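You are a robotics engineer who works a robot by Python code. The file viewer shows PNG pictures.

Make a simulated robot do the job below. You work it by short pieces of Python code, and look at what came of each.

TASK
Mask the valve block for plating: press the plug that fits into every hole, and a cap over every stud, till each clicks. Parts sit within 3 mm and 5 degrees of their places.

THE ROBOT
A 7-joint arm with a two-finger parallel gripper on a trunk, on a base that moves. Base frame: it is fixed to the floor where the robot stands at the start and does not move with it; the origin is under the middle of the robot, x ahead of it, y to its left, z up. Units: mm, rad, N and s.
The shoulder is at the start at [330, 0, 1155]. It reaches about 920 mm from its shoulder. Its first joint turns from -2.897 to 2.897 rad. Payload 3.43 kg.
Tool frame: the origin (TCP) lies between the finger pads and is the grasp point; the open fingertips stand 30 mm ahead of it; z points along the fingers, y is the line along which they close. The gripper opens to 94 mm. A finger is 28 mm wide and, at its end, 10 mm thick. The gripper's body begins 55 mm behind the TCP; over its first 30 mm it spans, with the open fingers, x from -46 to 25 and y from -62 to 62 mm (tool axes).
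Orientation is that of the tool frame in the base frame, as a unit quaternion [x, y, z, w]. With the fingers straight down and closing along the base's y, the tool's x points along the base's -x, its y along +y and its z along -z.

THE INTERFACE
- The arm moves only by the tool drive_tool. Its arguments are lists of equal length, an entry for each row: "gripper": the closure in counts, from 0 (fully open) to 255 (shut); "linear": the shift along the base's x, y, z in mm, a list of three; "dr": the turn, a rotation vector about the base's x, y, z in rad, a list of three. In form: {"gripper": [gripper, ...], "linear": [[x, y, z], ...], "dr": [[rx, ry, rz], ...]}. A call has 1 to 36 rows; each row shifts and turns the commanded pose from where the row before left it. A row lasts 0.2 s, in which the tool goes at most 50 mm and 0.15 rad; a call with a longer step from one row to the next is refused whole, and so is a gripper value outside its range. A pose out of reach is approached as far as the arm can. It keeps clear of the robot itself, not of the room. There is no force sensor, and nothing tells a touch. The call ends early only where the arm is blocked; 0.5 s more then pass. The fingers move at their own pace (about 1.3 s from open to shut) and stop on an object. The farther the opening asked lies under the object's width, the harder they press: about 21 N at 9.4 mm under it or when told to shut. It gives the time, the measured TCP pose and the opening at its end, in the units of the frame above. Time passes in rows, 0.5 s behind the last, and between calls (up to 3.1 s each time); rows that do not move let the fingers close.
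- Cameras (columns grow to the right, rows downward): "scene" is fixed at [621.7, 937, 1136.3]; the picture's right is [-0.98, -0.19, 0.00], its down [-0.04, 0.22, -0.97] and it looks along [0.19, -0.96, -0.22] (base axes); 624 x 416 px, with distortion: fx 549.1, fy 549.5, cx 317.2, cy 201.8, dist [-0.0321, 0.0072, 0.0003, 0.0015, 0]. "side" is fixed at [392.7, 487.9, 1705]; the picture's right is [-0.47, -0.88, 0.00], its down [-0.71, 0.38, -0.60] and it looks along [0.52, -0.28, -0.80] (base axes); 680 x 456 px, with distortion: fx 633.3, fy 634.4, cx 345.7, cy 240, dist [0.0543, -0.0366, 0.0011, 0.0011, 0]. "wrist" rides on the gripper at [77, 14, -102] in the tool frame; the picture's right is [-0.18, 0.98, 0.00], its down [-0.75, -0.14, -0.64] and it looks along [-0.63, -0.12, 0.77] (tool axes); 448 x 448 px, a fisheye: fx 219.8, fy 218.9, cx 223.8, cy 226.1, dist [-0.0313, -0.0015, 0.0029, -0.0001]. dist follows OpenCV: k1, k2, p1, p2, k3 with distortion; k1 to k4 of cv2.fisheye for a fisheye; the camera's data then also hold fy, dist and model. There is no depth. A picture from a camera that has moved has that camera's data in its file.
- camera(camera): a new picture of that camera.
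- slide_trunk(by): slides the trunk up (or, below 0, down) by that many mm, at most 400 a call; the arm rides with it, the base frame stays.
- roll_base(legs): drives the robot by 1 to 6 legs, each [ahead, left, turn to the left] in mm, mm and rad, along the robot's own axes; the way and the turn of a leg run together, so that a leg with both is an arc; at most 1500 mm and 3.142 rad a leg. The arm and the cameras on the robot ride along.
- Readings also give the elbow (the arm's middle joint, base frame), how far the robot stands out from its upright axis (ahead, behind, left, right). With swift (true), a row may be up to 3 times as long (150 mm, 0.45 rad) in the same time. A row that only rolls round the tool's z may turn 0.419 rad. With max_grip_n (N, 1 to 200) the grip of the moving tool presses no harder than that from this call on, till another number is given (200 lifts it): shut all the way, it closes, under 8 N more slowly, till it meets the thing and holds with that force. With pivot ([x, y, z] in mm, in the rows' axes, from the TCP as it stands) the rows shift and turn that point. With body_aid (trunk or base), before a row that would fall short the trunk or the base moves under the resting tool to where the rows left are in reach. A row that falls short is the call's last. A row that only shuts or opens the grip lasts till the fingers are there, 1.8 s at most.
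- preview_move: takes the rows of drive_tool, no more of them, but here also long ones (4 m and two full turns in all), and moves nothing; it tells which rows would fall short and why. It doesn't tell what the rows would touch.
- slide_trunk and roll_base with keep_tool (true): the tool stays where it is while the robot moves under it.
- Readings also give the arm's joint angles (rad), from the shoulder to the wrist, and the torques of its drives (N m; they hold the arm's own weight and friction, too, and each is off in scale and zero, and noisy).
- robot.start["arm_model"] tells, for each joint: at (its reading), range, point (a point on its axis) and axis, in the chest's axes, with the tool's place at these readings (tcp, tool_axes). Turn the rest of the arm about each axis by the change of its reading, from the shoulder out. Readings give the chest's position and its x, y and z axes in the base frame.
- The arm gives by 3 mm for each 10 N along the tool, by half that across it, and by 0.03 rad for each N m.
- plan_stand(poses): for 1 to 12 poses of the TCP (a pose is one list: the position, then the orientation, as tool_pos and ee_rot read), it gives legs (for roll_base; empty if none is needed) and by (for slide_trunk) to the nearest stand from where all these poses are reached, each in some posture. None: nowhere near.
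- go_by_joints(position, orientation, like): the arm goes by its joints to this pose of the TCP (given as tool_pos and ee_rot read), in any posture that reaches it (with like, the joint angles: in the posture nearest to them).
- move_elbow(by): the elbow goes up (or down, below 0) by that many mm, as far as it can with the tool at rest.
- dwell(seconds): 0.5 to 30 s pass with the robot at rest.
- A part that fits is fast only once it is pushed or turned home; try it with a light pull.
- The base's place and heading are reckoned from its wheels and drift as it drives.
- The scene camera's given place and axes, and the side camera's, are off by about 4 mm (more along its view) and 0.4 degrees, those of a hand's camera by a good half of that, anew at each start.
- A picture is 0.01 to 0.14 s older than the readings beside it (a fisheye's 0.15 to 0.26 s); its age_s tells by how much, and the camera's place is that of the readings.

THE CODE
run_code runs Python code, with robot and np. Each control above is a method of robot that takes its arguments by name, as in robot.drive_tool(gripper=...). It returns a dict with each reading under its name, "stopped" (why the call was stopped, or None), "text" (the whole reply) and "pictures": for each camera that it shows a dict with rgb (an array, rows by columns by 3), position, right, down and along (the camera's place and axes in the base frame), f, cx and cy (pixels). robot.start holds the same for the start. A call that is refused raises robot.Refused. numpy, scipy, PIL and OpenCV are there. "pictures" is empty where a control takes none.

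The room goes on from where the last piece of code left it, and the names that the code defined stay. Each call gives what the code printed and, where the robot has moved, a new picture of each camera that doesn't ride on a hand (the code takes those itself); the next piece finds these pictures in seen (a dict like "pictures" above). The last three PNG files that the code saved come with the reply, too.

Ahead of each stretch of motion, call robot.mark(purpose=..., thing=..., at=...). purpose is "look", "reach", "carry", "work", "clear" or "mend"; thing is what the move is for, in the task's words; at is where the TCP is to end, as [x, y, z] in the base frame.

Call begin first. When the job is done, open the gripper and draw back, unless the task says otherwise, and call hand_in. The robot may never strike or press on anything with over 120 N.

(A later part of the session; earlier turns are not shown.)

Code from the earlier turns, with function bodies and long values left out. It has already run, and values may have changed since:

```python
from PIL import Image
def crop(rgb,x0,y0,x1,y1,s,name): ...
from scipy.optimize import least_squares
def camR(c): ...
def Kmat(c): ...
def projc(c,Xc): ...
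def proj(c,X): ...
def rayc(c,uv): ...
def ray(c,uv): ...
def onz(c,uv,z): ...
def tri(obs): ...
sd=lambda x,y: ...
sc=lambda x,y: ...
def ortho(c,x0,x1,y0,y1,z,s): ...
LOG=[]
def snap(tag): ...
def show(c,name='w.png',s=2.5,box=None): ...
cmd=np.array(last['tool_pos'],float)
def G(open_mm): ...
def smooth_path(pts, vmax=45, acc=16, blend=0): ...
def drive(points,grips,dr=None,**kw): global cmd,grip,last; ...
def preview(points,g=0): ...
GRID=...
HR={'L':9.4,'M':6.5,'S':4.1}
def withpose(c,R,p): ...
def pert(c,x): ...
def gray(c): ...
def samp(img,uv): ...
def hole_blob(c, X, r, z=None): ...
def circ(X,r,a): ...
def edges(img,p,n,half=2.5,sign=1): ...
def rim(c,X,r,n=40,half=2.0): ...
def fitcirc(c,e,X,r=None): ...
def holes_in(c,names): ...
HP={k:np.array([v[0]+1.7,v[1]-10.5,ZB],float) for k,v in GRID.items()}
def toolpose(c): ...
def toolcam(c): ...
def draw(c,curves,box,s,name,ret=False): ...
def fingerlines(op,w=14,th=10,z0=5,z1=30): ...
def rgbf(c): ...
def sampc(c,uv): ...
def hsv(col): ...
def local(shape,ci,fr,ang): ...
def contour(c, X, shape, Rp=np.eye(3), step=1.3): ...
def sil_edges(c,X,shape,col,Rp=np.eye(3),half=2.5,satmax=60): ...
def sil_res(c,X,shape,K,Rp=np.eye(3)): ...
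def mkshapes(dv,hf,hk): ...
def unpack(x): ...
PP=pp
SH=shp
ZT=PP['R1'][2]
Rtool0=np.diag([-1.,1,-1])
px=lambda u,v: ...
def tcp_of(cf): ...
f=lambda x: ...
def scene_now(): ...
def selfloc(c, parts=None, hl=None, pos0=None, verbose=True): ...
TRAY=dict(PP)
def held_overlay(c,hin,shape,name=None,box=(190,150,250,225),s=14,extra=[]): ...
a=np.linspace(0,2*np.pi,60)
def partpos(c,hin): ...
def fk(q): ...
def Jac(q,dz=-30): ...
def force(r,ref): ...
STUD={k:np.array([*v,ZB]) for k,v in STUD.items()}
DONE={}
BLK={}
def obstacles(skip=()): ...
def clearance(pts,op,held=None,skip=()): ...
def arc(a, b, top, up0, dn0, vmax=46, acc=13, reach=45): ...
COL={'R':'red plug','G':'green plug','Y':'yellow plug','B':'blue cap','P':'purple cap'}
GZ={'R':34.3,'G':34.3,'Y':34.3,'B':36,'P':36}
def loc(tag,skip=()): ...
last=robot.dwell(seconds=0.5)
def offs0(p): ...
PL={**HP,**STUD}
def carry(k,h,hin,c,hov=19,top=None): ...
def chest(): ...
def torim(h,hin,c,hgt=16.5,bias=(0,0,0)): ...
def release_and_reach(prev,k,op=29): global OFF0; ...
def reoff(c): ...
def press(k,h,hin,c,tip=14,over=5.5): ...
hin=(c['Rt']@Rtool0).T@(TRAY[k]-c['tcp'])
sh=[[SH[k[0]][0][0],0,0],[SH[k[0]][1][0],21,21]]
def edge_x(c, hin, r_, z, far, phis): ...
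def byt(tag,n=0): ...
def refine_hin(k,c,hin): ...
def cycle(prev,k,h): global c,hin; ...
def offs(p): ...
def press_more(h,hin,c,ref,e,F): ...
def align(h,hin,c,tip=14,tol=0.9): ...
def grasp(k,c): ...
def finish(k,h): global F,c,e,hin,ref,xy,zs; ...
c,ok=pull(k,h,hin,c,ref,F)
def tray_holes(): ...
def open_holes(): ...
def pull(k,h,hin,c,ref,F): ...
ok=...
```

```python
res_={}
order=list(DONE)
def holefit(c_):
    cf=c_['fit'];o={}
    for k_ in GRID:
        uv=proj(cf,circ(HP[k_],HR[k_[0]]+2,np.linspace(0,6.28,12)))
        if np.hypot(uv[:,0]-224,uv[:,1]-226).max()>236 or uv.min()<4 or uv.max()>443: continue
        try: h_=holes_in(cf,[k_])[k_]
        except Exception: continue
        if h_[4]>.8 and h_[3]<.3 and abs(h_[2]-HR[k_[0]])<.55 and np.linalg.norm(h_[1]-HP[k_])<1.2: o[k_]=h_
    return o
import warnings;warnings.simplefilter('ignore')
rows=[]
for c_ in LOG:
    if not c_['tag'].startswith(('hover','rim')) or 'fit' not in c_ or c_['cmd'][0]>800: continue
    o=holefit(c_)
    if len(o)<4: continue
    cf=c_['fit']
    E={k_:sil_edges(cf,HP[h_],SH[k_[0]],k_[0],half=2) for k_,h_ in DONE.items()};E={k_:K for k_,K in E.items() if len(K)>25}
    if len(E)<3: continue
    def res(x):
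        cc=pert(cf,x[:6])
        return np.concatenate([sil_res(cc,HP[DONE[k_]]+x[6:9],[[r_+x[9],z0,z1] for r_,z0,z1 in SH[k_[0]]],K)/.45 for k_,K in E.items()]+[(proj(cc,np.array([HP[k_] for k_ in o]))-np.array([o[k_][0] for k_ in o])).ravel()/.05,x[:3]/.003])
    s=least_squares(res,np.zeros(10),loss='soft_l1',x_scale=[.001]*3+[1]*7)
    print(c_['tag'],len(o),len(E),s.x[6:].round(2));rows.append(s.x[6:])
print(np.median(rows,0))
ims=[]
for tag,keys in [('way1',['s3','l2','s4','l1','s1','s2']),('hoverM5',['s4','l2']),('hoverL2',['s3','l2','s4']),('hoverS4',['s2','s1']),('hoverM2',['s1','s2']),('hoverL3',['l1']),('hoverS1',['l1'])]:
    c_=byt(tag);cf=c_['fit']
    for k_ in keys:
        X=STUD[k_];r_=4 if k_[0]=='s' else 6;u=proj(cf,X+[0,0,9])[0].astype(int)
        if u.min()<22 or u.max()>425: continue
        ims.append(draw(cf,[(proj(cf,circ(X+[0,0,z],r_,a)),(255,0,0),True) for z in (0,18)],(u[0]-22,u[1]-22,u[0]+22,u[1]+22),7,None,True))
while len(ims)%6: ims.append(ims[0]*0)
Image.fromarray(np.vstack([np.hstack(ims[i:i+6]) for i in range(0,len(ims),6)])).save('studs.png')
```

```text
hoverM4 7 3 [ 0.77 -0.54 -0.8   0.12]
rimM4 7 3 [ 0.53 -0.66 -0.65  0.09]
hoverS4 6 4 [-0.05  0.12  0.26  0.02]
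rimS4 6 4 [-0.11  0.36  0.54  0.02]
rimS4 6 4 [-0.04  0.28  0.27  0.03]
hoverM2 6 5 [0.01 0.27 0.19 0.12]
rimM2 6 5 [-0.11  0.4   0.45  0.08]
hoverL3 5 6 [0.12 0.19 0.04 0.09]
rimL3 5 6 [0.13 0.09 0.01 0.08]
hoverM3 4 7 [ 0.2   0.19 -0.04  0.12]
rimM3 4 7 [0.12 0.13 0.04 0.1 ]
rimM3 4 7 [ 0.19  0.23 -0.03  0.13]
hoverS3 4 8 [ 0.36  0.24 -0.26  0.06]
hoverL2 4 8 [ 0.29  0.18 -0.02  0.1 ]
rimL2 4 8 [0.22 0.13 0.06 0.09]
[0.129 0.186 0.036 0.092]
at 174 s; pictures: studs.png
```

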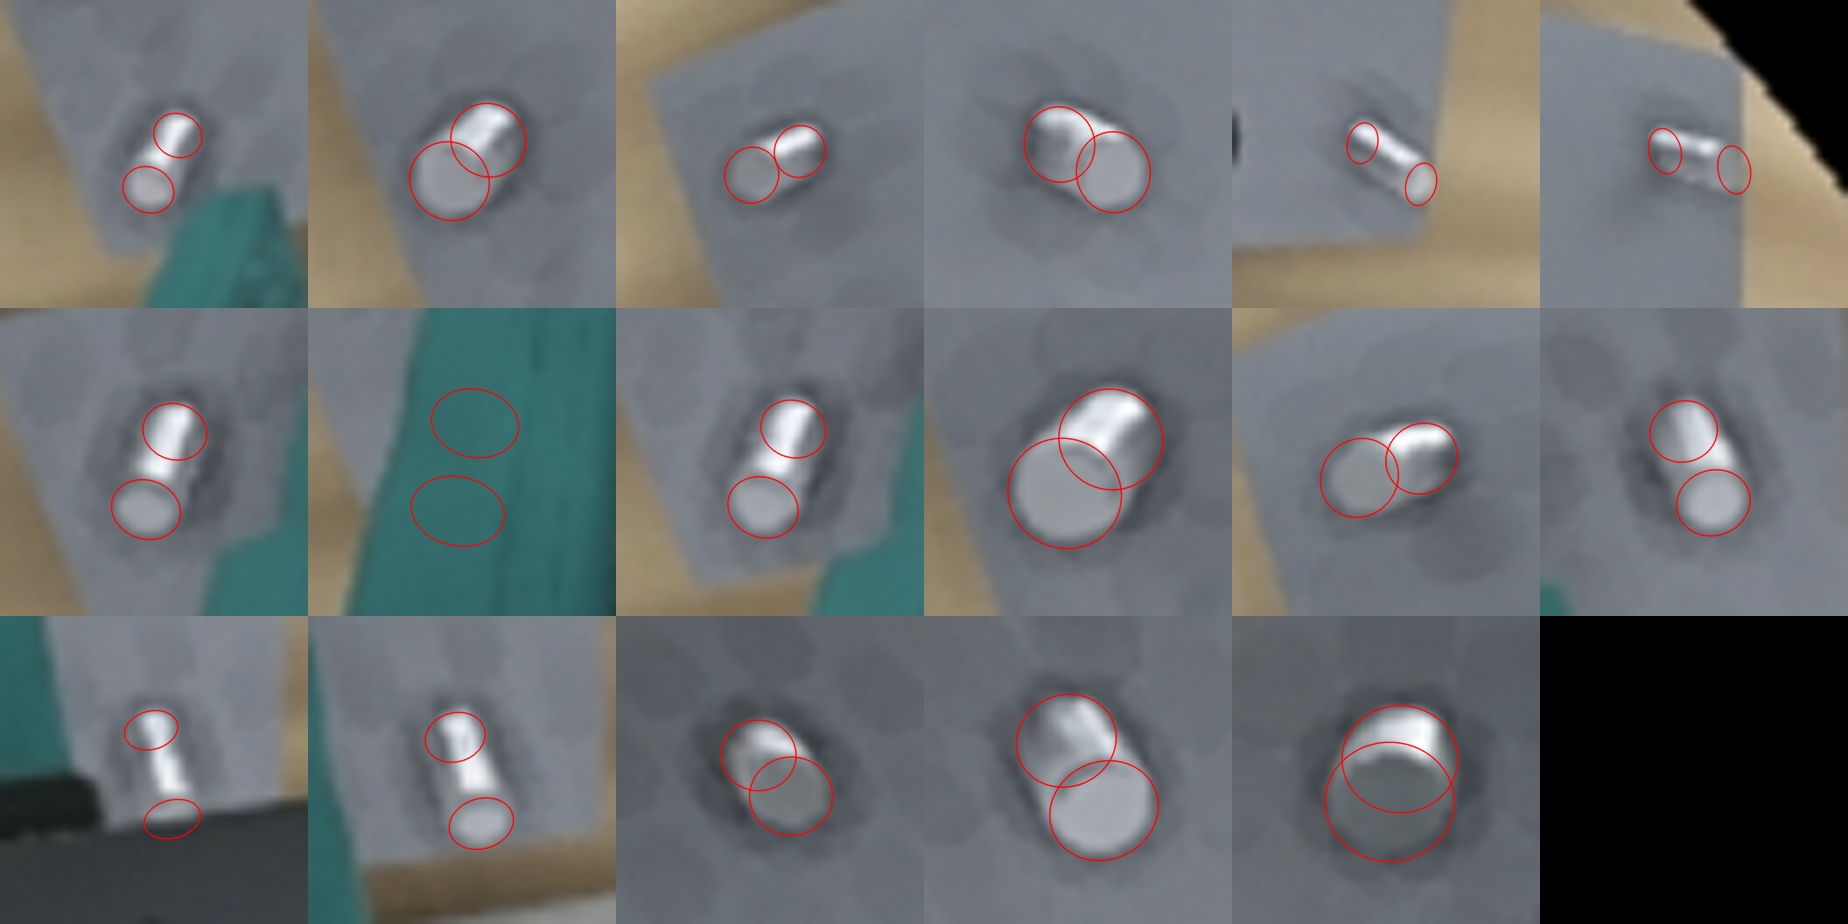

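```python
def loc(tag,skip=()):
    c=snap(tag)
    parts={k:v for k,v in {**TRAY,**{k_:X+[.2,.15,0] for k_,X in BLK.items()}}.items() if k not in skip}
    selfloc(c,parts,open_holes());return c
k,h='R1','L1'
tq=c['tq'];c=loc('hoverL1b');c['tq']=tq;print(partpos(c,hin)-PL[h])
c=align(h,hin,c)
c,xy,zs,ref,e,F=press(k,h,hin,c,over=6.2)
c,e,F=press_more(h,hin,c,ref,e,F)
ok=False
if e[2]<.6 and F[2]<-12: c,ok=pull(k,h,hin,c,ref,F)
print(ok)
show(c,'w1.png',2.5)
```

```text
loc hoverL1b tcp [759.36 286.7  903.41] tcp-cmd [1.11 0.2  1.97] rot [-2.2 -0.1 -4. ] holes 0 parts 18 rms 0.83
[ 1.11   2.124 21.565]
cmd [757.6 284.9 898.2] meas [757.4, 285.9, 899.7] d [-0.2  1.   1.5] q [0.001, 1.0, -0.001, -0.001] open 14.6 stop None t 174.9
  loc rimL1 tcp [758.57 284.81 898.47] tcp-cmd [ 0.93 -0.12  0.3 ] rot [-3.1  1.  -4.3] holes 0 parts 17 rms 0.84
  part-place [ 0.28  0.2  16.62]
cmd [757.4 284.7 875.3] meas [758.0, 286.2, 882.3] d [0.6 1.5 7. ] q [0.001, 1.0, -0.001, 0.0] open 14.6 stop None t 176.6
  loc pressL1 tcp [758.2  284.64 881.94] tcp-cmd [ 0.83 -0.09  6.59] rot [-0.6 -1.6 -4.4] holes 0 parts 16 rms 0.82
  PRESS part-place [0.   0.12 0.09] F [  0.3  -0.3 -13.7]
cmd [757.4 284.7 881.9] meas [758.0, 286.2, 882.3] d [0.6 1.5 0.4] q [0.001, 1.0, 0.0, 0.0] open 14.6 stop None t 177.4
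  loc pullL1 tcp [758.21 284.66 881.84] tcp-cmd [ 0.85 -0.07 -0.02] rot [-1.2 -1.  -4.4] holes 0 parts 16 rms 0.82
  PULL rise -0.1 part-place [-0.01  0.12 -0.01] F [ 0.6 -1.4  1.4]
cmd [757.4 284.7 882.4] meas [758.0, 286.1, 882.3] d [ 0.6  1.4 -0.1] q [0.001, 1.0, 0.0, 0.0] open 14.6 stop None t 177.9
  loc pullL1 tcp [758.27 284.61 881.92] tcp-cmd [ 0.9  -0.12 -0.44] rot [-0.  -0.4 -4.6] holes 0 parts 16 rms 0.84
  PULL rise 0.08 part-place [0.03 0.11 0.07] F [ 1.1 -2.3  1.5]
cmd [757.4 284.7 882.9] meas [757.9, 286.2, 882.3] d [ 0.5  1.5 -0.6] q [0.001, 1.0, 0.0, 0.0] open 14.6 stop None t 178.4
  loc pullL1 tcp [758.2  284.63 881.93] tcp-cmd [ 0.84 -0.1  -0.92] rot [-0.4 -1.4 -4.3] holes 0 parts 16 rms 0.79
  PULL rise 0.09 part-place [0.   0.12 0.08] F [-2.  -1.1  4.1]
True
at 178 s; pictures: scene, side, w1.png
```

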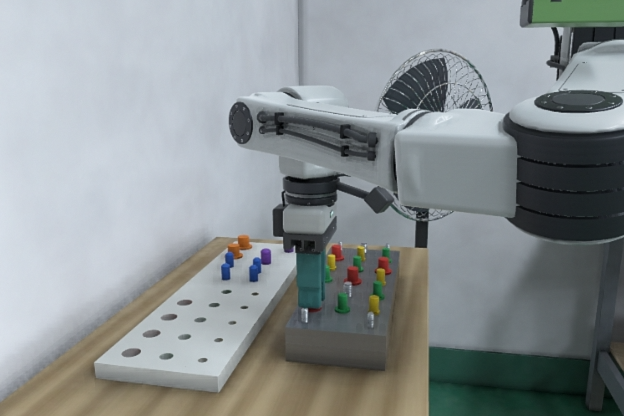

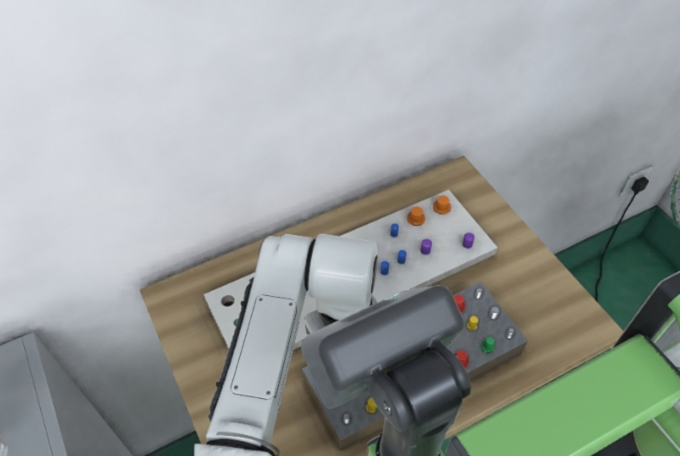

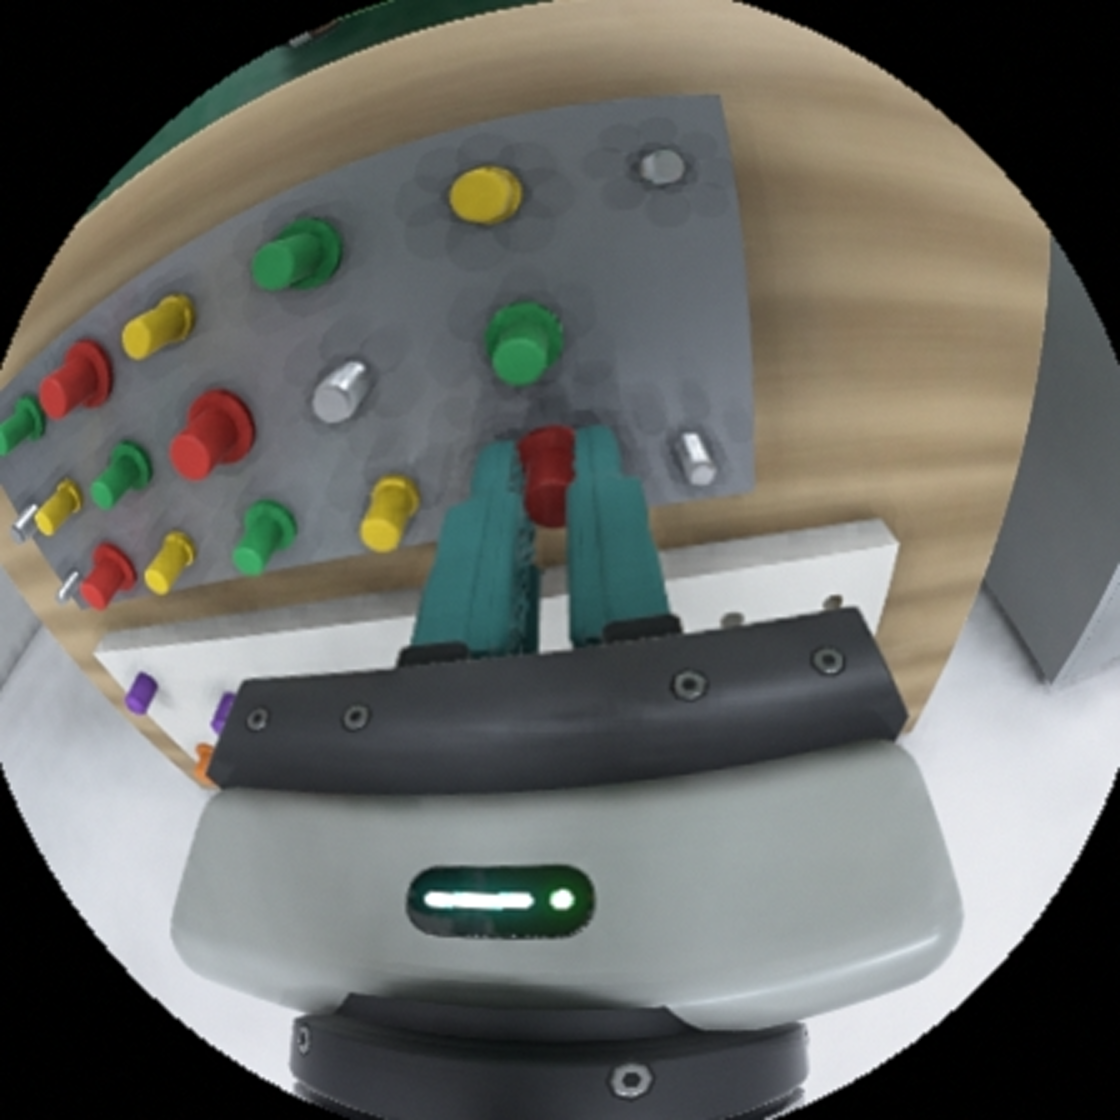

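```python
def cap_edges(k,c,hn):
    r_=SH[k[0]][0][0]
    return np.array([edge_x(c,hn,r_,22,True,[-20,-16,-12,-8]),edge_x(c,hn,r_,0,False,[-10,-5,0,5,10])])
def cap_pick(prev,k):
    global c,hin,CB
    c=release_and_reach(prev,k,op=26.5 if k[0]=='B' else 30.5)
    # the cap's own place, from its outline in this picture
    cf=c['fit'];X=TRAY[k].copy()
    for it in range(2):
        K=sil_edges(cf,X,SH[k[0]],k[0],half=2.5)
        s=least_squares(lambda d:sil_res(cf,X+[d[0],d[1],0],SH[k[0]],K),[0,0],loss='soft_l1',f_scale=.3);X[:2]+=s.x
    print('  cap seen at',(X-TRAY[k]).round(2),len(K));TRAY[k]=X
    CB=cap_edges(k,c,(c['Rt']@Rtool0).T@(TRAY[k]-c['tcp']));print('  edge bias',CB)
    t0=draw(cf,[],(190,150,250,225),7,None,True)
    c,hin=grasp(k,c)
    d=cap_edges(k,c,hin)-CB;print('  in-hand dx far/near',d)
    hin=hin+[d.mean()-0.2,0,0]
    return t0,d
k,h='B3','s2'
t0,d=cap_pick('R1',k)
sh=[[SH[k[0]][0][0],0,22]]
t1=held_overlay(c,hin,sh,s=7)
if abs(d[0]-d[1])<1:
    c=carry(k,h,hin,c,hov=25)
    t2=held_overlay(c,hin,sh,s=7,extra=[(proj(c['fit'],circ(PL[h]+[0,0,z],4,a)),(0,255,255),True) for z in (0,18)])
    print(cap_edges(k,c,hin)-CB)
    Image.fromarray(np.hstack([t0,t1,t2])).save('c.png')
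    cs=scene_now();show(cs,'s.png',10,(330,260,420,350))
else: Image.fromarray(np.hstack([t0,t1])).save('c.png')
```

```text
clear (np.float64(3.4), 'R1') 948 11
Traceback (most recent call last):
  File "code54", line 21, in <module>
    t0,d=cap_pick('R1',k)
         ~~~~~~~~^^^^^^^^
  File "code54", line 7, in cap_pick
    c=release_and_reach(prev,k,op=26.5 if k[0]=='B' else 30.5)
  File "code38", line 11, in release_and_reach
    print('clear',cl,tp,len(pts));assert cl[0]>3.5
                                         ^^^^^^^^^
AssertionError
at 178 s; pictures: none, as the robot has not moved
```

```python
def release_and_reach(prev,k,op=29):
    tgt=TRAY[k]+[0,0,GZ[k[0]]];goal=tgt-offs(tgt)
    best=None
    for tp in range(912,932,4):
        pts=arc(cmd,goal,tp,8,8);cl=clearance(pts,op)
        if best is None or cl[0]>best[0][0]+.3: best=(cl,tp,pts)
        if cl[0]>5: break
    cl,tp,pts=best
    print('clear',cl,tp,len(pts));assert cl[0]>3.5
    robot.mark(purpose='clear',thing=COL[prev[0]],at=cmd.round(1).tolist())
    drive([cmd],G(op))
    assert last['opening']>op-4,last['opening']
    robot.mark(purpose='reach',thing=COL[k[0]],at=tgt.round(1).tolist())
    r=drive(np.vstack([pts,goal]),G(op));print('  elbow',r['elbow'])
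    c=loc('at'+k);print('  err',(c['tcp']-tgt).round(2));return c
def cap_pick(prev,k,op):
    global c,hin,CB
    c=release_and_reach(prev,k,op=op)
    cf=c['fit'];X=TRAY[k].copy()
    for it in range(2):
        K=sil_edges(cf,X,SH[k[0]],k[0],half=2.5)
        s=least_squares(lambda d:sil_res(cf,X+[d[0],d[1],0],SH[k[0]],K),[0,0],loss='soft_l1',f_scale=.3);X[:2]+=s.x
    print('  cap seen at',(X-TRAY[k]).round(2),len(K));TRAY[k]=X
    CB=cap_edges(k,c,(c['Rt']@Rtool0).T@(TRAY[k]-c['tcp']));print('  edge bias',CB)
    t0=draw(cf,[],(190,150,250,225),7,None,True)
    c,hin=grasp(k,c)
    d=cap_edges(k,c,hin)-CB;print('  in-hand dx far/near',d)
    hin=hin+[d.mean()-0.2,0,0]
    return t0,d
k,h='B3','s2'
t0,d=cap_pick('R1',k,28.5)
sh=[[SH[k[0]][0][0],0,22]]
t1=held_overlay(c,hin,sh,s=7)
if abs(d[0]-d[1])<1:
    c=carry(k,h,hin,c,hov=25)
    t2=held_overlay(c,hin,sh,s=7,extra=[(proj(c['fit'],circ(PL[h]+[0,0,z],4,a)),(0,255,255),True) for z in (0,18)])
    print(cap_edges(k,c,hin)-CB)
    Image.fromarray(np.hstack([t0,t1,t2])).save('c.png')
    cs=scene_now();show(cs,'s.png',10,(330,260,420,350))
else: Image.fromarray(np.hstack([t0,t1])).save('c.png')
```

```text
clear (np.float64(3.6), 'R1') 924 10
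cmd [757.4 284.7 882.9] meas [757.2, 286.1, 883.9] d [-0.2  1.4  1. ] q [0.001, 1.0, 0.0, 0.0] open 28.6 stop None t 179.2
cmd [881.  143.7 854.8] meas [880.3, 143.8, 856.1] d [-0.7  0.1  1.3] q [0.001, 1.0, 0.0, 0.0] open 28.6 stop None t 181.8
  elbow [676.2, 404.1, 1065.9]
  loc atB3 tcp [879.8  141.2  856.24] tcp-cmd [-1.18 -2.48  1.4 ] rot [-0.5 -2.8 -4.8] holes 11 parts 10 rms 0.68
  err [-1.18 -0.48  1.  ]
  cap seen at [-0.2   0.06  0.  ] 66
  edge bias [0.02 0.17]
cmd [881.  143.7 854.8] meas [880.7, 143.9, 855.1] d [-0.3  0.2  0.3] q [0.001, 1.0, 0.0, 0.0] open 12.9 stop None t 183.0
  loc gripB3 tcp [880.21 141.43 856.25] tcp-cmd [-0.77 -2.24  1.41] rot [-0.6 -3.  -4.4] holes 11 parts 8 rms 0.61
  hin [  0.46   0.33 -37.01]
  in-hand dx far/near [0.11 0.25]
clear (np.float64(11.1), 'B4') top 916 11
cmd [677.3 326.5 906.1] meas [675.0, 326.4, 907.9] d [-2.3 -0.1  1.8] q [0.001, 1.0, -0.001, 0.0] open 12.9 stop None t 185.7
  elbow [422.7, 533.1, 1088.3] [-0.62, 16.03, -7.53, 1.05, -0.87, -0.04, -0.14]
  loc hovers2 tcp [677.26 324.58 908.19] tcp-cmd [ 0.   -1.92  2.07] rot [-1.4 -3.4 -5. ] holes 0 parts 13 rms 0.78
  part-place [ 0.13  0.02 26.67]
[ 0.26 -2.52]
at 186 s; pictures: scene, side, c.png, s.png
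```

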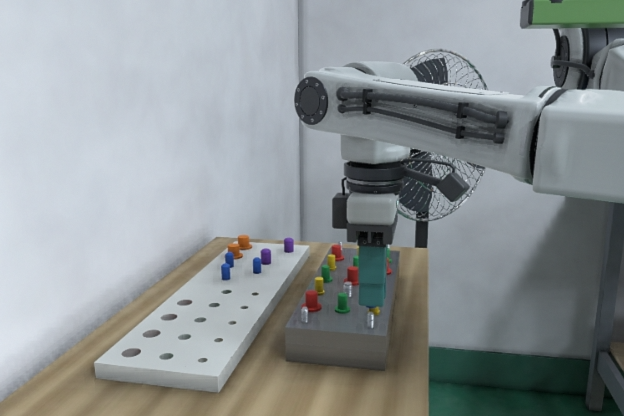

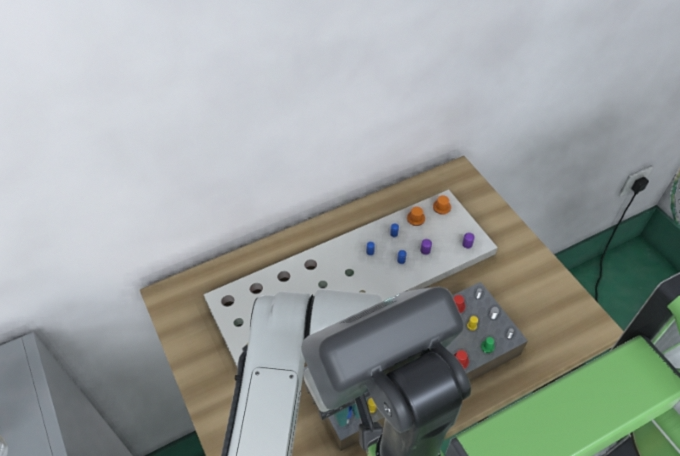

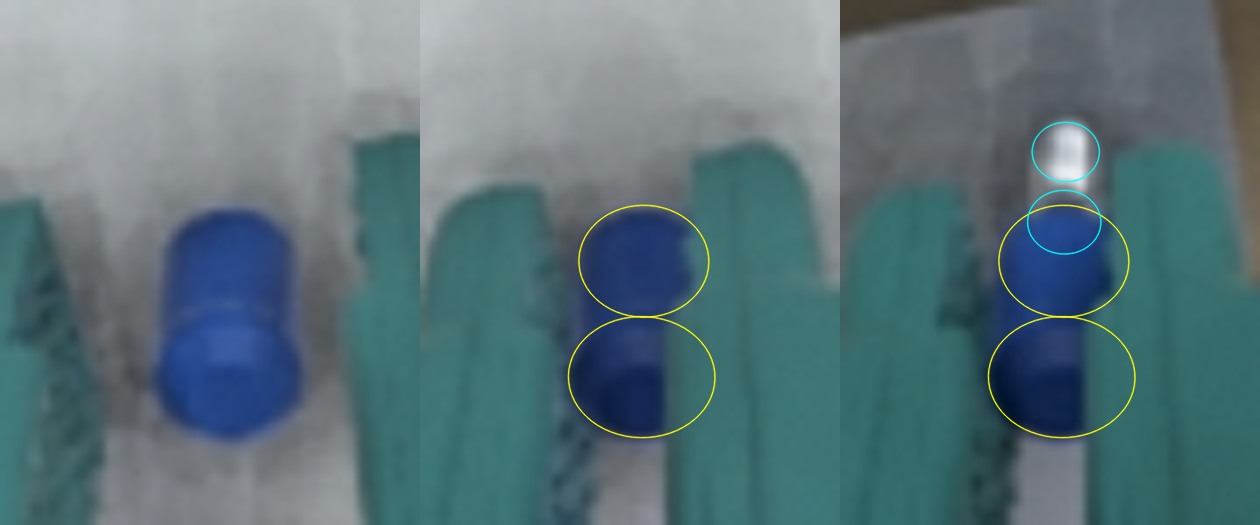

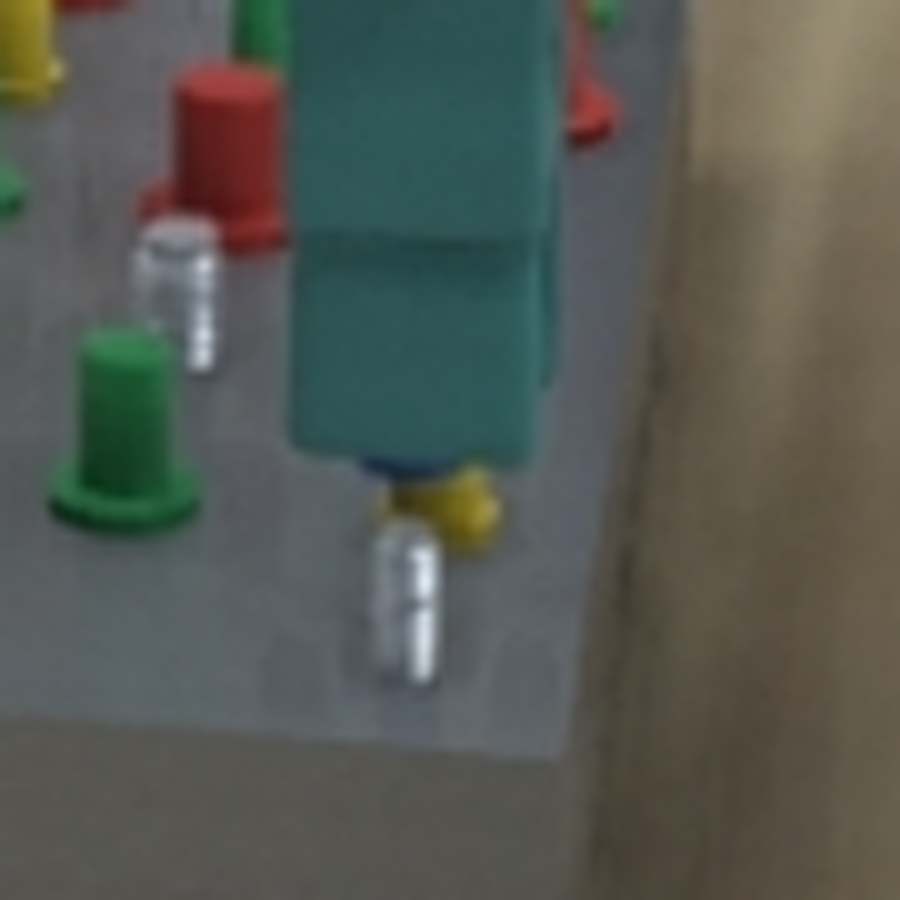

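```python
robot.mark(purpose='work',thing='press blue cap onto its stud',at=(PL[h]-hin).round(1).tolist())
ref=c['tq'];e=partpos(c,hin)-PL[h];xy=cmd[:2]-e[:2];zs=cmd[2]-e[2]+0.8
r=drive([[*xy,zs+z] for z in (22,18.5,15,13,13)],255)
c=loc('on'+h);e=partpos(c,hin)-PL[h];F=force(r,ref);print(e.round(2),F)
if e[2]<16 and F[2]>-6:
    zs=cmd[2]-e[2]
    r=drive([[*xy,zs+z] for z in (8,2,-2,-5.5,-5.5,-5.5)],255)
    c=loc('press'+h);e=partpos(c,hin)-PL[h];F=force(r,ref);print(e.round(2),F,cap_edges(k,c,hin)-CB)
Image.fromarray(held_overlay(c,hin,sh,s=9,extra=[(proj(c['fit'],circ(PL[h],6.78,a)),(0,255,255),True)])).save('c.png')
cs=scene_now();show(cs,'s.png',10,(330,260,420,350))
```

```text
cmd [677.1 326.5 893.2] meas [677.3, 326.8, 892.9] d [ 0.2  0.3 -0.3] q [0.001, 1.0, -0.002, -0.002] open 12.9 stop None t 186.8
  loc ons2 tcp [677.67 325.45 895.84] tcp-cmd [ 0.54 -1.03  2.6 ] rot [-4.5 -1.5 -5. ] holes 0 parts 13 rms 0.75
[ 0.46  0.78 14.33] [ 2.3  0.9 -1.3]
cmd [677.1 326.5 873.4] meas [676.2, 326.6, 879.9] d [-0.9  0.1  6.5] q [0.001, 1.0, -0.001, 0.0] open 12.9 stop None t 188.1
  loc presss2 tcp [677.47 324.66 879.91] tcp-cmd [ 0.33 -1.81  6.49] rot [-2.6 -0.5 -3.3] holes 0 parts 11 rms 0.78
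[ 0.22  0.07 -1.61] [  2.5   0.7 -16.1] [0.57 0.39]
at 188 s; pictures: scene, side, c.png, s.png
```

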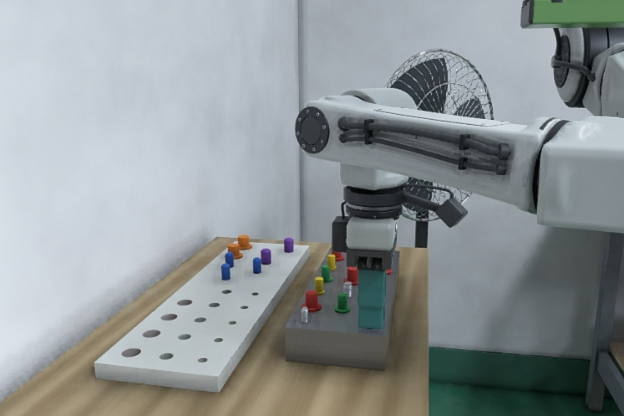

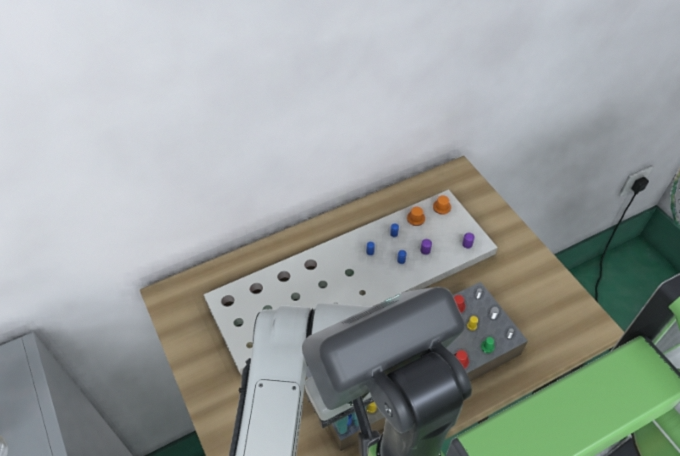

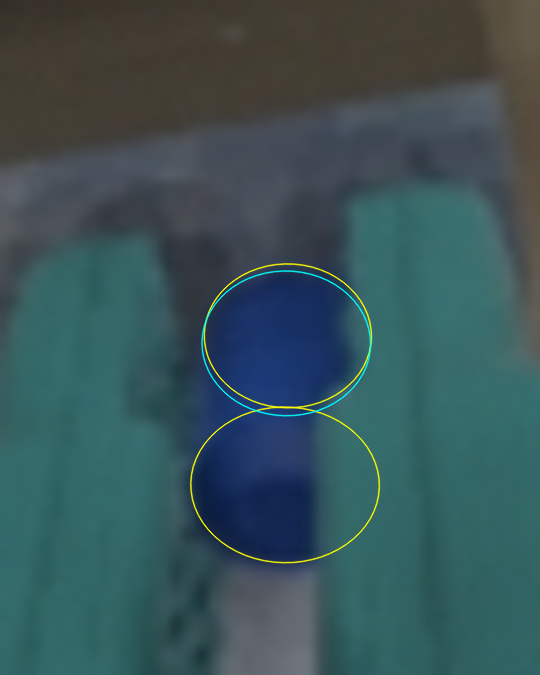

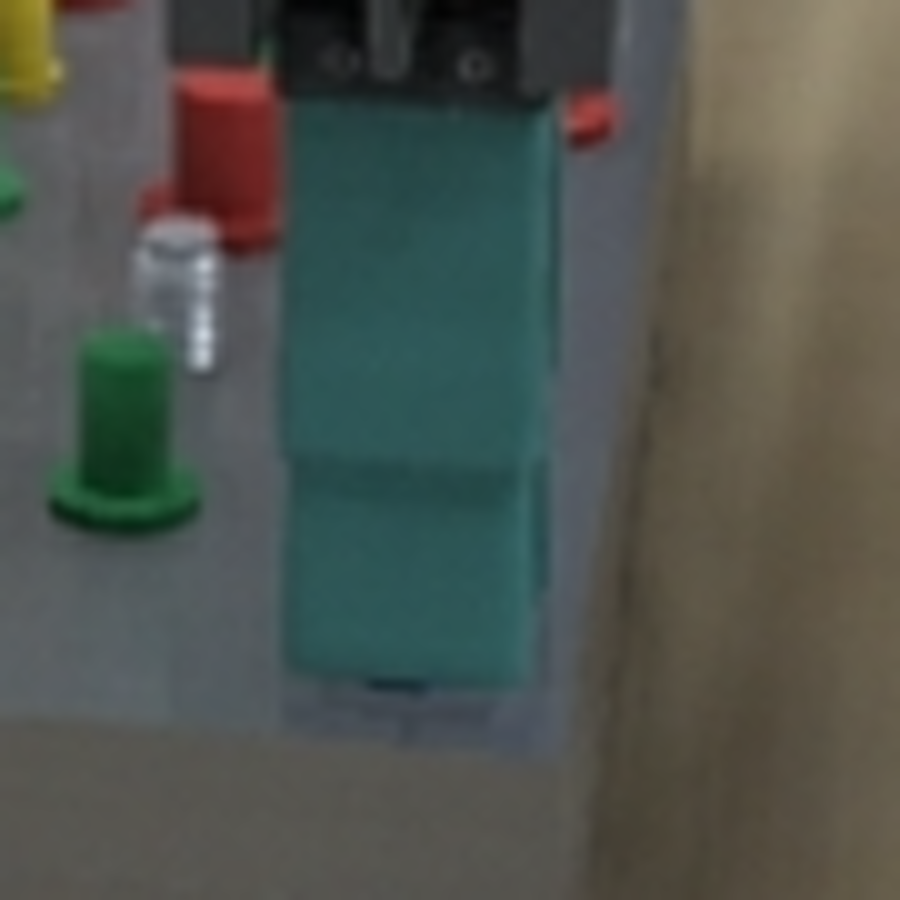

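```python
c,ok=pull(k,h,hin,c,ref,F);print(ok)
def cap_cycle(prev,k,h):
    global c,hin,xy,zs,ref,e,F
    t0,d=cap_pick(prev,k,28.5 if k[0]=='B' and prev[0]=='P' else (26.5 if k[0]=='B' else 30.5))
    sh=[[SH[k[0]][0][0],0,22]];rs=4 if h[0]=='s' else 6
    t1=held_overlay(c,hin,sh,s=6);ok=False
    assert abs(d[0]-d[1])<1,d
    c=carry(k,h,hin,c,hov=24)
    t2=held_overlay(c,hin,sh,s=6,extra=[(proj(c['fit'],circ(PL[h]+[0,0,z],rs,a)),(0,255,255),True) for z in (0,18)])
    c=align(h,hin,c,tip=18,tol=0.7)
    c,xy,zs,ref,e,F=press(k,h,hin,c,tip=18,over=6.0)
    c,e,F=press_more(h,hin,c,ref,e,F)
    if e[2]<.6 and F[2]<-12: c,ok=pull(k,h,hin,c,ref,F)
    t3=held_overlay(c,hin,sh,s=6,extra=[(proj(c['fit'],circ(PL[h],SH[k[0]][0][0],a)),(0,255,255),True)])
    Image.fromarray(np.clip(np.hstack([t1,t2,t3])*1.3,0,255).astype(np.uint8)).save('c_%s.png'%k)
    print('==',k,h,'OK' if ok else 'NOT OK');return ok
if ok: ok=cap_cycle('B3','P1','l1')
```

```text
cmd [677.1 326.5 880. ] meas [676.2, 326.6, 879.9] d [-0.9  0.1 -0.1] q [0.0, 1.0, -0.001, 0.0] open 12.9 stop None t 188.9
  loc pulls2 tcp [677.48 324.53 879.77] tcp-cmd [ 0.35 -1.95 -0.24] rot [-0.9 -1.2 -3.3] holes 0 parts 11 rms 0.77
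  PULL rise -0.14 part-place [ 0.27 -0.   -1.74] F [ 0.1 -0.1  0.4]
cmd [677.1 326.5 880.8] meas [676.3, 326.6, 879.9] d [-0.8  0.1 -0.9] q [0.001, 1.0, -0.001, -0.001] open 12.9 stop None t 189.4
  loc pulls2 tcp [677.58 324.51 879.67] tcp-cmd [ 0.45 -1.96 -1.09] rot [-1.2  0.  -3.8] holes 0 parts 11 rms 0.76
  PULL rise -0.1 part-place [ 0.32 -0.03 -1.84] F [2.6 0.7 4.3]
True
clear (np.float64(5.4), 'B3') 916 13
cmd [677.1 326.5 880.8] meas [677.2, 326.4, 881.4] d [ 0.1 -0.1  0.6] q [0.001, 1.0, 0.0, -0.002] open 30.0 stop None t 190.2
cmd [885.3  59.3 854.8] meas [885.1, 60.0, 853.0] d [-0.2  0.7 -1.8] q [0.001, 1.0, 0.0, -0.002] open 30.0 stop None t 193.4
  elbow [714.1, 342.0, 1061.5]
  loc atP1 tcp [884.75  57.82 854.32] tcp-cmd [-0.54 -1.49 -0.52] rot [-0.6  1.5 -4.6] holes 6 parts 7 rms 0.76
  err [-0.54  0.51 -0.92]
  cap seen at [-0.08 -0.01  0.  ] 82
  edge bias [0.02 0.06]
cmd [885.3  59.3 854.8] meas [885.0, 60.1, 855.3] d [-0.3  0.8  0.5] q [0.001, 1.0, 0.0, -0.002] open 17.1 stop None t 194.6
  loc gripP1 tcp [885.1   57.43 854.98] tcp-cmd [-0.18 -1.88  0.14] rot [-0.1  1.1 -4.1] holes 6 parts 7 rms 0.74
  hin [  0.14  -0.12 -35.74]
  in-hand dx far/near [-0.17 -0.07]
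clear (np.float64(11.1), 'G1') top 913 11
cmd [717.9 236.5 903.8] meas [717.4, 236.9, 903.0] d [-0.5  0.4 -0.8] q [0.001, 1.0, 0.0, -0.002] open 17.1 stop None t 197.2
  elbow [531.8, 507.2, 1075.9] [-0.54, 16.2, -7.57, 1.62, -0.88, -0.05, -0.18]
  loc hoverl1 tcp [719.43 235.11 903.99] tcp-cmd [ 1.55 -1.39  0.15] rot [-0.8 -1.  -5. ] holes 0 parts 15 rms 0.81
  part-place [ 1.59  0.58 23.75]
cmd [717.  236.1 901.5] meas [718.0, 238.0, 900.5] d [ 1.   1.9 -1. ] q [0.001, 1.0, -0.001, -0.002] open 17.1 stop None t 197.9
  loc riml1 tcp [719.11 234.94 901.15] tcp-cmd [ 2.12 -1.13 -0.32] rot [ 0.4 -0.1 -4.6] holes 0 parts 15 rms 0.74
  part-place [ 1.23  0.46 20.9 ]
cmd [715.8 235.6 901.5] meas [717.5, 237.2, 901.3] d [ 1.7  1.6 -0.2] q [0.001, 1.0, 0.0, -0.002] open 17.1 stop None t 198.6
  loc riml1 tcp [717.27 234.97 900.37] tcp-cmd [ 1.52 -0.64 -1.1 ] rot [ 0.3 -1.2 -3.8] holes 0 parts 15 rms 0.77
  part-place [-0.57  0.49 20.13]
cmd [716.3 235.1 901.8] meas [717.2, 236.8, 900.1] d [ 0.9  1.7 -1.7] q [0.001, 1.0, -0.001, -0.002] open 17.1 stop None t 199.3
  loc riml1 tcp [717.4  234.13 900.72] tcp-cmd [ 1.08 -1.   -1.12] rot [ 0.6  0.3 -3.8] holes 0 parts 14 rms 0.76
  part-place [-0.49 -0.35 20.48]
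cmd [716.8 235.5 875.4] meas [717.5, 235.0, 879.7] d [ 0.7 -0.5  4.3] q [0.001, 1.0, 0.0, 0.0] open 17.1 stop None t 201.0
  loc pressl1 tcp [717.65 234.58 880.08] tcp-cmd [ 0.84 -0.89  4.71] rot [ 1.  -3.3 -4.1] holes 0 parts 15 rms 0.75
  PRESS part-place [-0.11  0.12 -0.16] F [ -2.4  -1.9 -13.9]
cmd [716.8 235.5 880.2] meas [717.5, 235.1, 879.7] d [ 0.7 -0.4 -0.5] q [0.001, 1.0, 0.0, 0.0] open 17.1 stop None t 201.7
  loc pulll1 tcp [717.67 234.59 880.08] tcp-cmd [ 0.86 -0.89 -0.1 ] rot [ 1.  -2.9 -4.2] holes 0 parts 15 rms 0.76
  PULL rise 0.0 part-place [-0.11  0.12 -0.16] F [-2.4 -0.3 -0.5]
cmd [716.8 235.5 881.2] meas [717.5, 235.0, 879.7] d [ 0.7 -0.5 -1.5] q [0.001, 1.0, 0.0, -0.001] open 17.1 stop None t 202.2
  loc pulll1 tcp [717.65 234.6  880.08] tcp-cmd [ 0.84 -0.88 -1.09] rot [ 0.6 -3.3 -4.3] holes 0 parts 15 rms 0.74
  PULL rise 0.0 part-place [-0.11  0.12 -0.16] F [-1.9 -2.3  0.7]
cmd [716.8 235.5 881.8] meas [717.6, 235.1, 879.7] d [ 0.8 -0.4 -2.1] q [0.001, 1.0, 0.0, -0.001] open 17.1 stop None t 202.7
  loc pulll1 tcp [717.67 234.56 880.09] tcp-cmd [ 0.86 -0.92 -1.76] rot [ 1.4 -2.4 -3.9] holes 0 parts 15 rms 0.72
  PULL rise 0.01 part-place [-0.12  0.11 -0.16] F [ 0.1 -0.7  3.7]
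== P1 l1 OK
at 203 s; pictures: scene, side, c_P1.png
```

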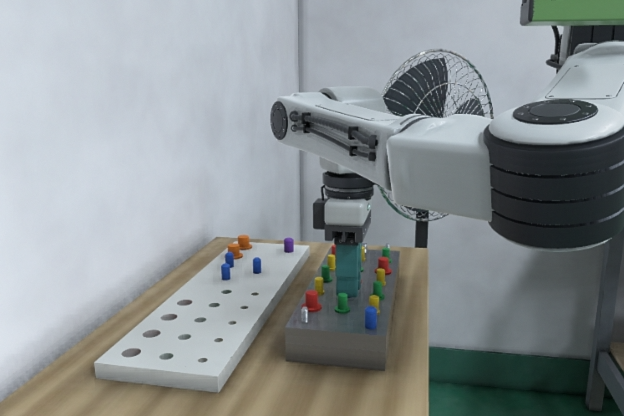

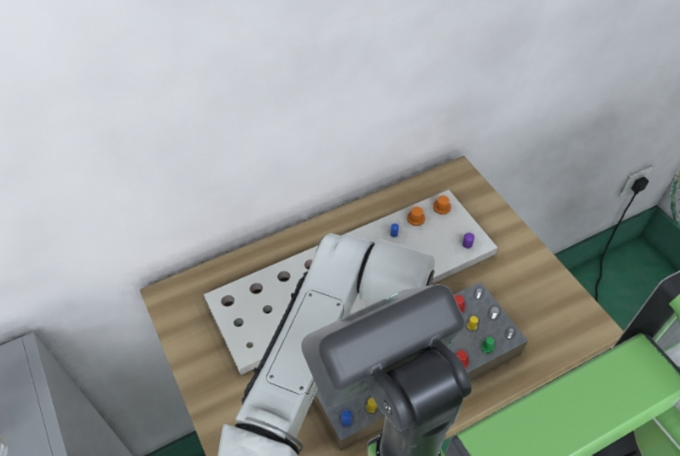

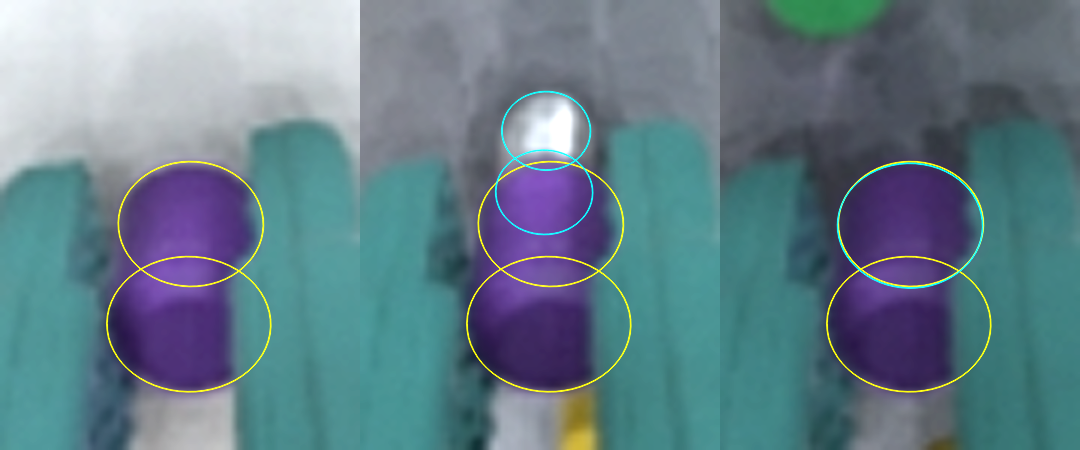

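```python
def cap_cycle(prev,k,h):
    global c,hin,xy,zs,ref,e,F
    t0,d=cap_pick(prev,k,30.5 if 'P' in (k[0],prev[0]) else 27.5)
    sh=[[SH[k[0]][0][0],0,22]];rs=4 if h[0]=='s' else 6
    t1=held_overlay(c,hin,sh,s=6);ok=False
    assert abs(d[0]-d[1])<1,d
    c=carry(k,h,hin,c,hov=24)
    t2=held_overlay(c,hin,sh,s=6,extra=[(proj(c['fit'],circ(PL[h]+[0,0,z],rs,a)),(0,255,255),True) for z in (0,18)])
    c=align(h,hin,c,tip=18,tol=1.0)
    c,xy,zs,ref,e,F=press(k,h,hin,c,tip=18,over=6.3)
    c,e,F=press_more(h,hin,c,ref,e,F)
    if e[2]<.6 and F[2]<-12: c,ok=pull(k,h,hin,c,ref,F)
    t3=held_overlay(c,hin,sh,s=6,extra=[(proj(c['fit'],circ(PL[h],SH[k[0]][0][0],a)),(0,255,255),True)])
    Image.fromarray(np.clip(np.hstack([t1,t2,t3])*1.3,0,255).astype(np.uint8)).save('c_%s.png'%k)
    print('==',k,h,'OK' if ok else 'NOT OK');return ok
ok=cap_cycle('P1','P2','l2')
if ok: ok=cap_cycle('P2','B2','s4')
```

```text
clear (np.float64(4.1), 'P1') 928 12
cmd [716.8 235.5 881.8] meas [717.0, 235.4, 881.7] d [ 0.2 -0.1 -0.1] q [0.001, 1.0, 0.0, -0.002] open 31.3 stop None t 203.5
cmd [862.4 -11.7 854.8] meas [863.7, -10.9, 856.5] d [1.3 0.8 1.7] q [0.001, 1.0, 0.0, -0.002] open 31.3 stop None t 206.3
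  elbow [740.9, 295.5, 1063.5]
  loc atP2 tcp [863.01 -14.48 856.81] tcp-cmd [ 0.58 -2.78  1.97] rot [ 1.1  3.1 -4.1] holes 3 parts 6 rms 0.5
  err [ 0.58 -0.78  1.57]
  cap seen at [0.02 0.05 0.  ] 81
  edge bias [0.05 0.08]
cmd [862.4 -11.1 854.8] meas [864.0, -11.0, 856.2] d [1.6 0.1 1.4] q [0.001, 1.0, 0.0, -0.002] open 16.8 stop None t 207.6
  loc gripP2 tcp [863.3  -13.3  855.72] tcp-cmd [ 0.87 -2.24  0.88] rot [ 1.8  2.4 -3.7] holes 3 parts 5 rms 0.52
  hin [ -0.76  -0.41 -36.48]
  in-hand dx far/near [0.02 0.01]
clear (np.float64(14.0), 's3') top 914 9
cmd [718.6  46.5 904.6] meas [719.2, 48.4, 903.2] d [ 0.6  1.9 -1.4] q [0.001, 1.0, 0.0, -0.002] open 16.8 stop None t 209.8
  elbow [697.4, 377.2, 1075.5] [-0.73, 16.48, -7.89, 1.61, -0.88, 0.0, -0.16]
  loc hoverl2 tcp [719.06  45.99 905.06] tcp-cmd [ 0.41 -0.51  0.48] rot [ 3.3 -3.2 -4.7] holes 0 parts 14 rms 0.84
  part-place [ 0.53  1.61 24.08]
cmd [718.3  45.3 902. ] meas [719.2, 47.0, 901.5] d [ 0.9  1.7 -0.5] q [0.001, 1.0, 0.0, -0.002] open 16.8 stop None t 210.5
  loc riml2 tcp [718.97  44.81 901.51] tcp-cmd [ 0.67 -0.45 -0.53] rot [ 2.6 -2.3 -4.7] holes 0 parts 14 rms 0.88
  part-place [ 0.41  0.41 20.53]
cmd [717.9  44.8 875.2] meas [718.7, 46.7, 880.8] d [0.8 1.9 5.6] q [0.002, 1.0, 0.002, -0.003] open 16.8 stop None t 212.2
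  loc pressl2 tcp [718.44  44.2  880.75] tcp-cmd [ 0.54 -0.65  5.54] rot [ 7.9 -1.  -4.1] holes 0 parts 13 rms 0.87
  PRESS part-place [-0.17 -0.01 -0.23] F [  1.3  -7.4 -15.2]
cmd [717.9  44.8 880.9] meas [718.7, 46.8, 880.8] d [ 0.8  2.  -0.1] q [0.002, 1.0, 0.002, -0.003] open 16.8 stop None t 213.1
  loc pulll2 tcp [718.45  44.22 880.71] tcp-cmd [ 0.55 -0.63 -0.14] rot [ 9.  -1.9 -4.5] holes 0 parts 13 rms 0.86
  PULL rise -0.04 part-place [-0.13  0.05 -0.26] F [ 1.6 -5.3 -2.2]
cmd [717.9  44.8 882.3] meas [718.7, 46.8, 880.8] d [ 0.8  2.  -1.5] q [0.002, 1.0, 0.002, -0.004] open 16.8 stop None t 213.5
  loc pulll2 tcp [718.5   44.33 880.7 ] tcp-cmd [ 0.6  -0.52 -1.58] rot [ 8.   0.2 -4.8] holes 0 parts 13 rms 0.85
  PULL rise -0.01 part-place [-0.15  0.12 -0.28] F [ 2.3 -7.4  3.6]
== P2 l2 OK
clear (np.float64(4.8), 'P2') 912 11
cmd [717.9  44.8 882.3] meas [719.3, 42.9, 883.0] d [ 1.4 -1.9  0.7] q [0.003, 1.0, -0.001, -0.002] open 31.1 stop None t 214.3
cmd [941.2  88.5 854.8] meas [943.6, 88.1, 857.0] d [ 2.4 -0.4  2.2] q [0.002, 1.0, 0.0, 0.0] open 31.1 stop None t 217.0
  elbow [722.0, 335.4, 1076.8]
  loc atB2 tcp [942.16  84.98 855.4 ] tcp-cmd [ 1.   -3.54  0.56] rot [ 0.3 -2.9 -4.1] holes 5 parts 5 rms 0.47
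  err [ 1.   -1.54  0.16]
  cap seen at [-0.06 -0.03  0.  ] 69
  edge bias [ 0.12 -0.04]
cmd [941.2  89.6 854.8] meas [942.4, 88.7, 854.7] d [ 1.2 -0.9 -0.1] q [0.002, 1.0, 0.0, 0.0] open 13.1 stop None t 218.2
  loc gripB2 tcp [942.35  86.06 855.9 ] tcp-cmd [ 1.2  -3.58  1.06] rot [ 0.1 -2.6 -3.8] holes 5 parts 4 rms 0.45
  hin [ -1.35   0.41 -36.65]
  in-hand dx far/near [0.02 0.19]
clear (np.float64(8.0), 'P2') top 914 11
cmd [679.1  46.5 904.8] meas [680.6, 47.8, 905.3] d [1.5 1.3 0.5] q [0.002, 1.0, 0.0, 0.0] open 13.1 stop None t 220.8
  elbow [698.0, 373.7, 1070.7] [-0.14, 16.07, -7.55, 1.51, -0.99, -0.2, -0.2]
  loc hovers4 tcp [681.23  46.73 905.9 ] tcp-cmd [2.08 0.23 1.14] rot [ 2.  -6.9 -4.5] holes 0 parts 15 rms 0.86
  part-place [ 2.34  2.31 24.74]
cmd [677.7  44.7 901.9] meas [677.8, 45.6, 903.1] d [0.1 0.9 1.2] q [0.002, 1.0, 0.0, 0.0] open 13.1 stop None t 221.5
  loc rims4 tcp [678.55  44.46 902.49] tcp-cmd [ 0.81 -0.29  0.6 ] rot [ 1.7 -4.9 -3.8] holes 0 parts 16 rms 0.74
  part-place [-0.41  0.02 21.33]
cmd [678.2  44.7 874.3] meas [678.4, 46.0, 878.9] d [0.2 1.3 4.6] q [0.003, 1.0, 0.001, 0.0] open 13.5 stop None t 223.2
  loc presss4 tcp [679.06  44.55 879.6 ] tcp-cmd [ 0.91 -0.17  5.34] rot [ 4.1 -6.4 -5.3] holes 0 parts 14 rms 0.78
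  PRESS part-place [ 0.15  0.21 -1.56] F [ -0.2  -3.7 -16.2]
cmd [678.2  44.7 879.7] meas [678.4, 46.0, 878.9] d [ 0.2  1.3 -0.8] q [0.001, 1.0, 0.002, -0.001] open 13.5 stop None t 223.9
  loc pulls4 tcp [679.02  44.57 879.11] tcp-cmd [ 0.87 -0.16 -0.59] rot [ 3.7 -4.4 -5.7] holes 0 parts 14 rms 0.76
  PULL rise -0.49 part-place [ 0.04  0.21 -2.05] F [ 0.3 -2.4  2.2]
== B2 s4 OK
at 224 s; pictures: scene, side, c_P2.png, c_B2.png
```

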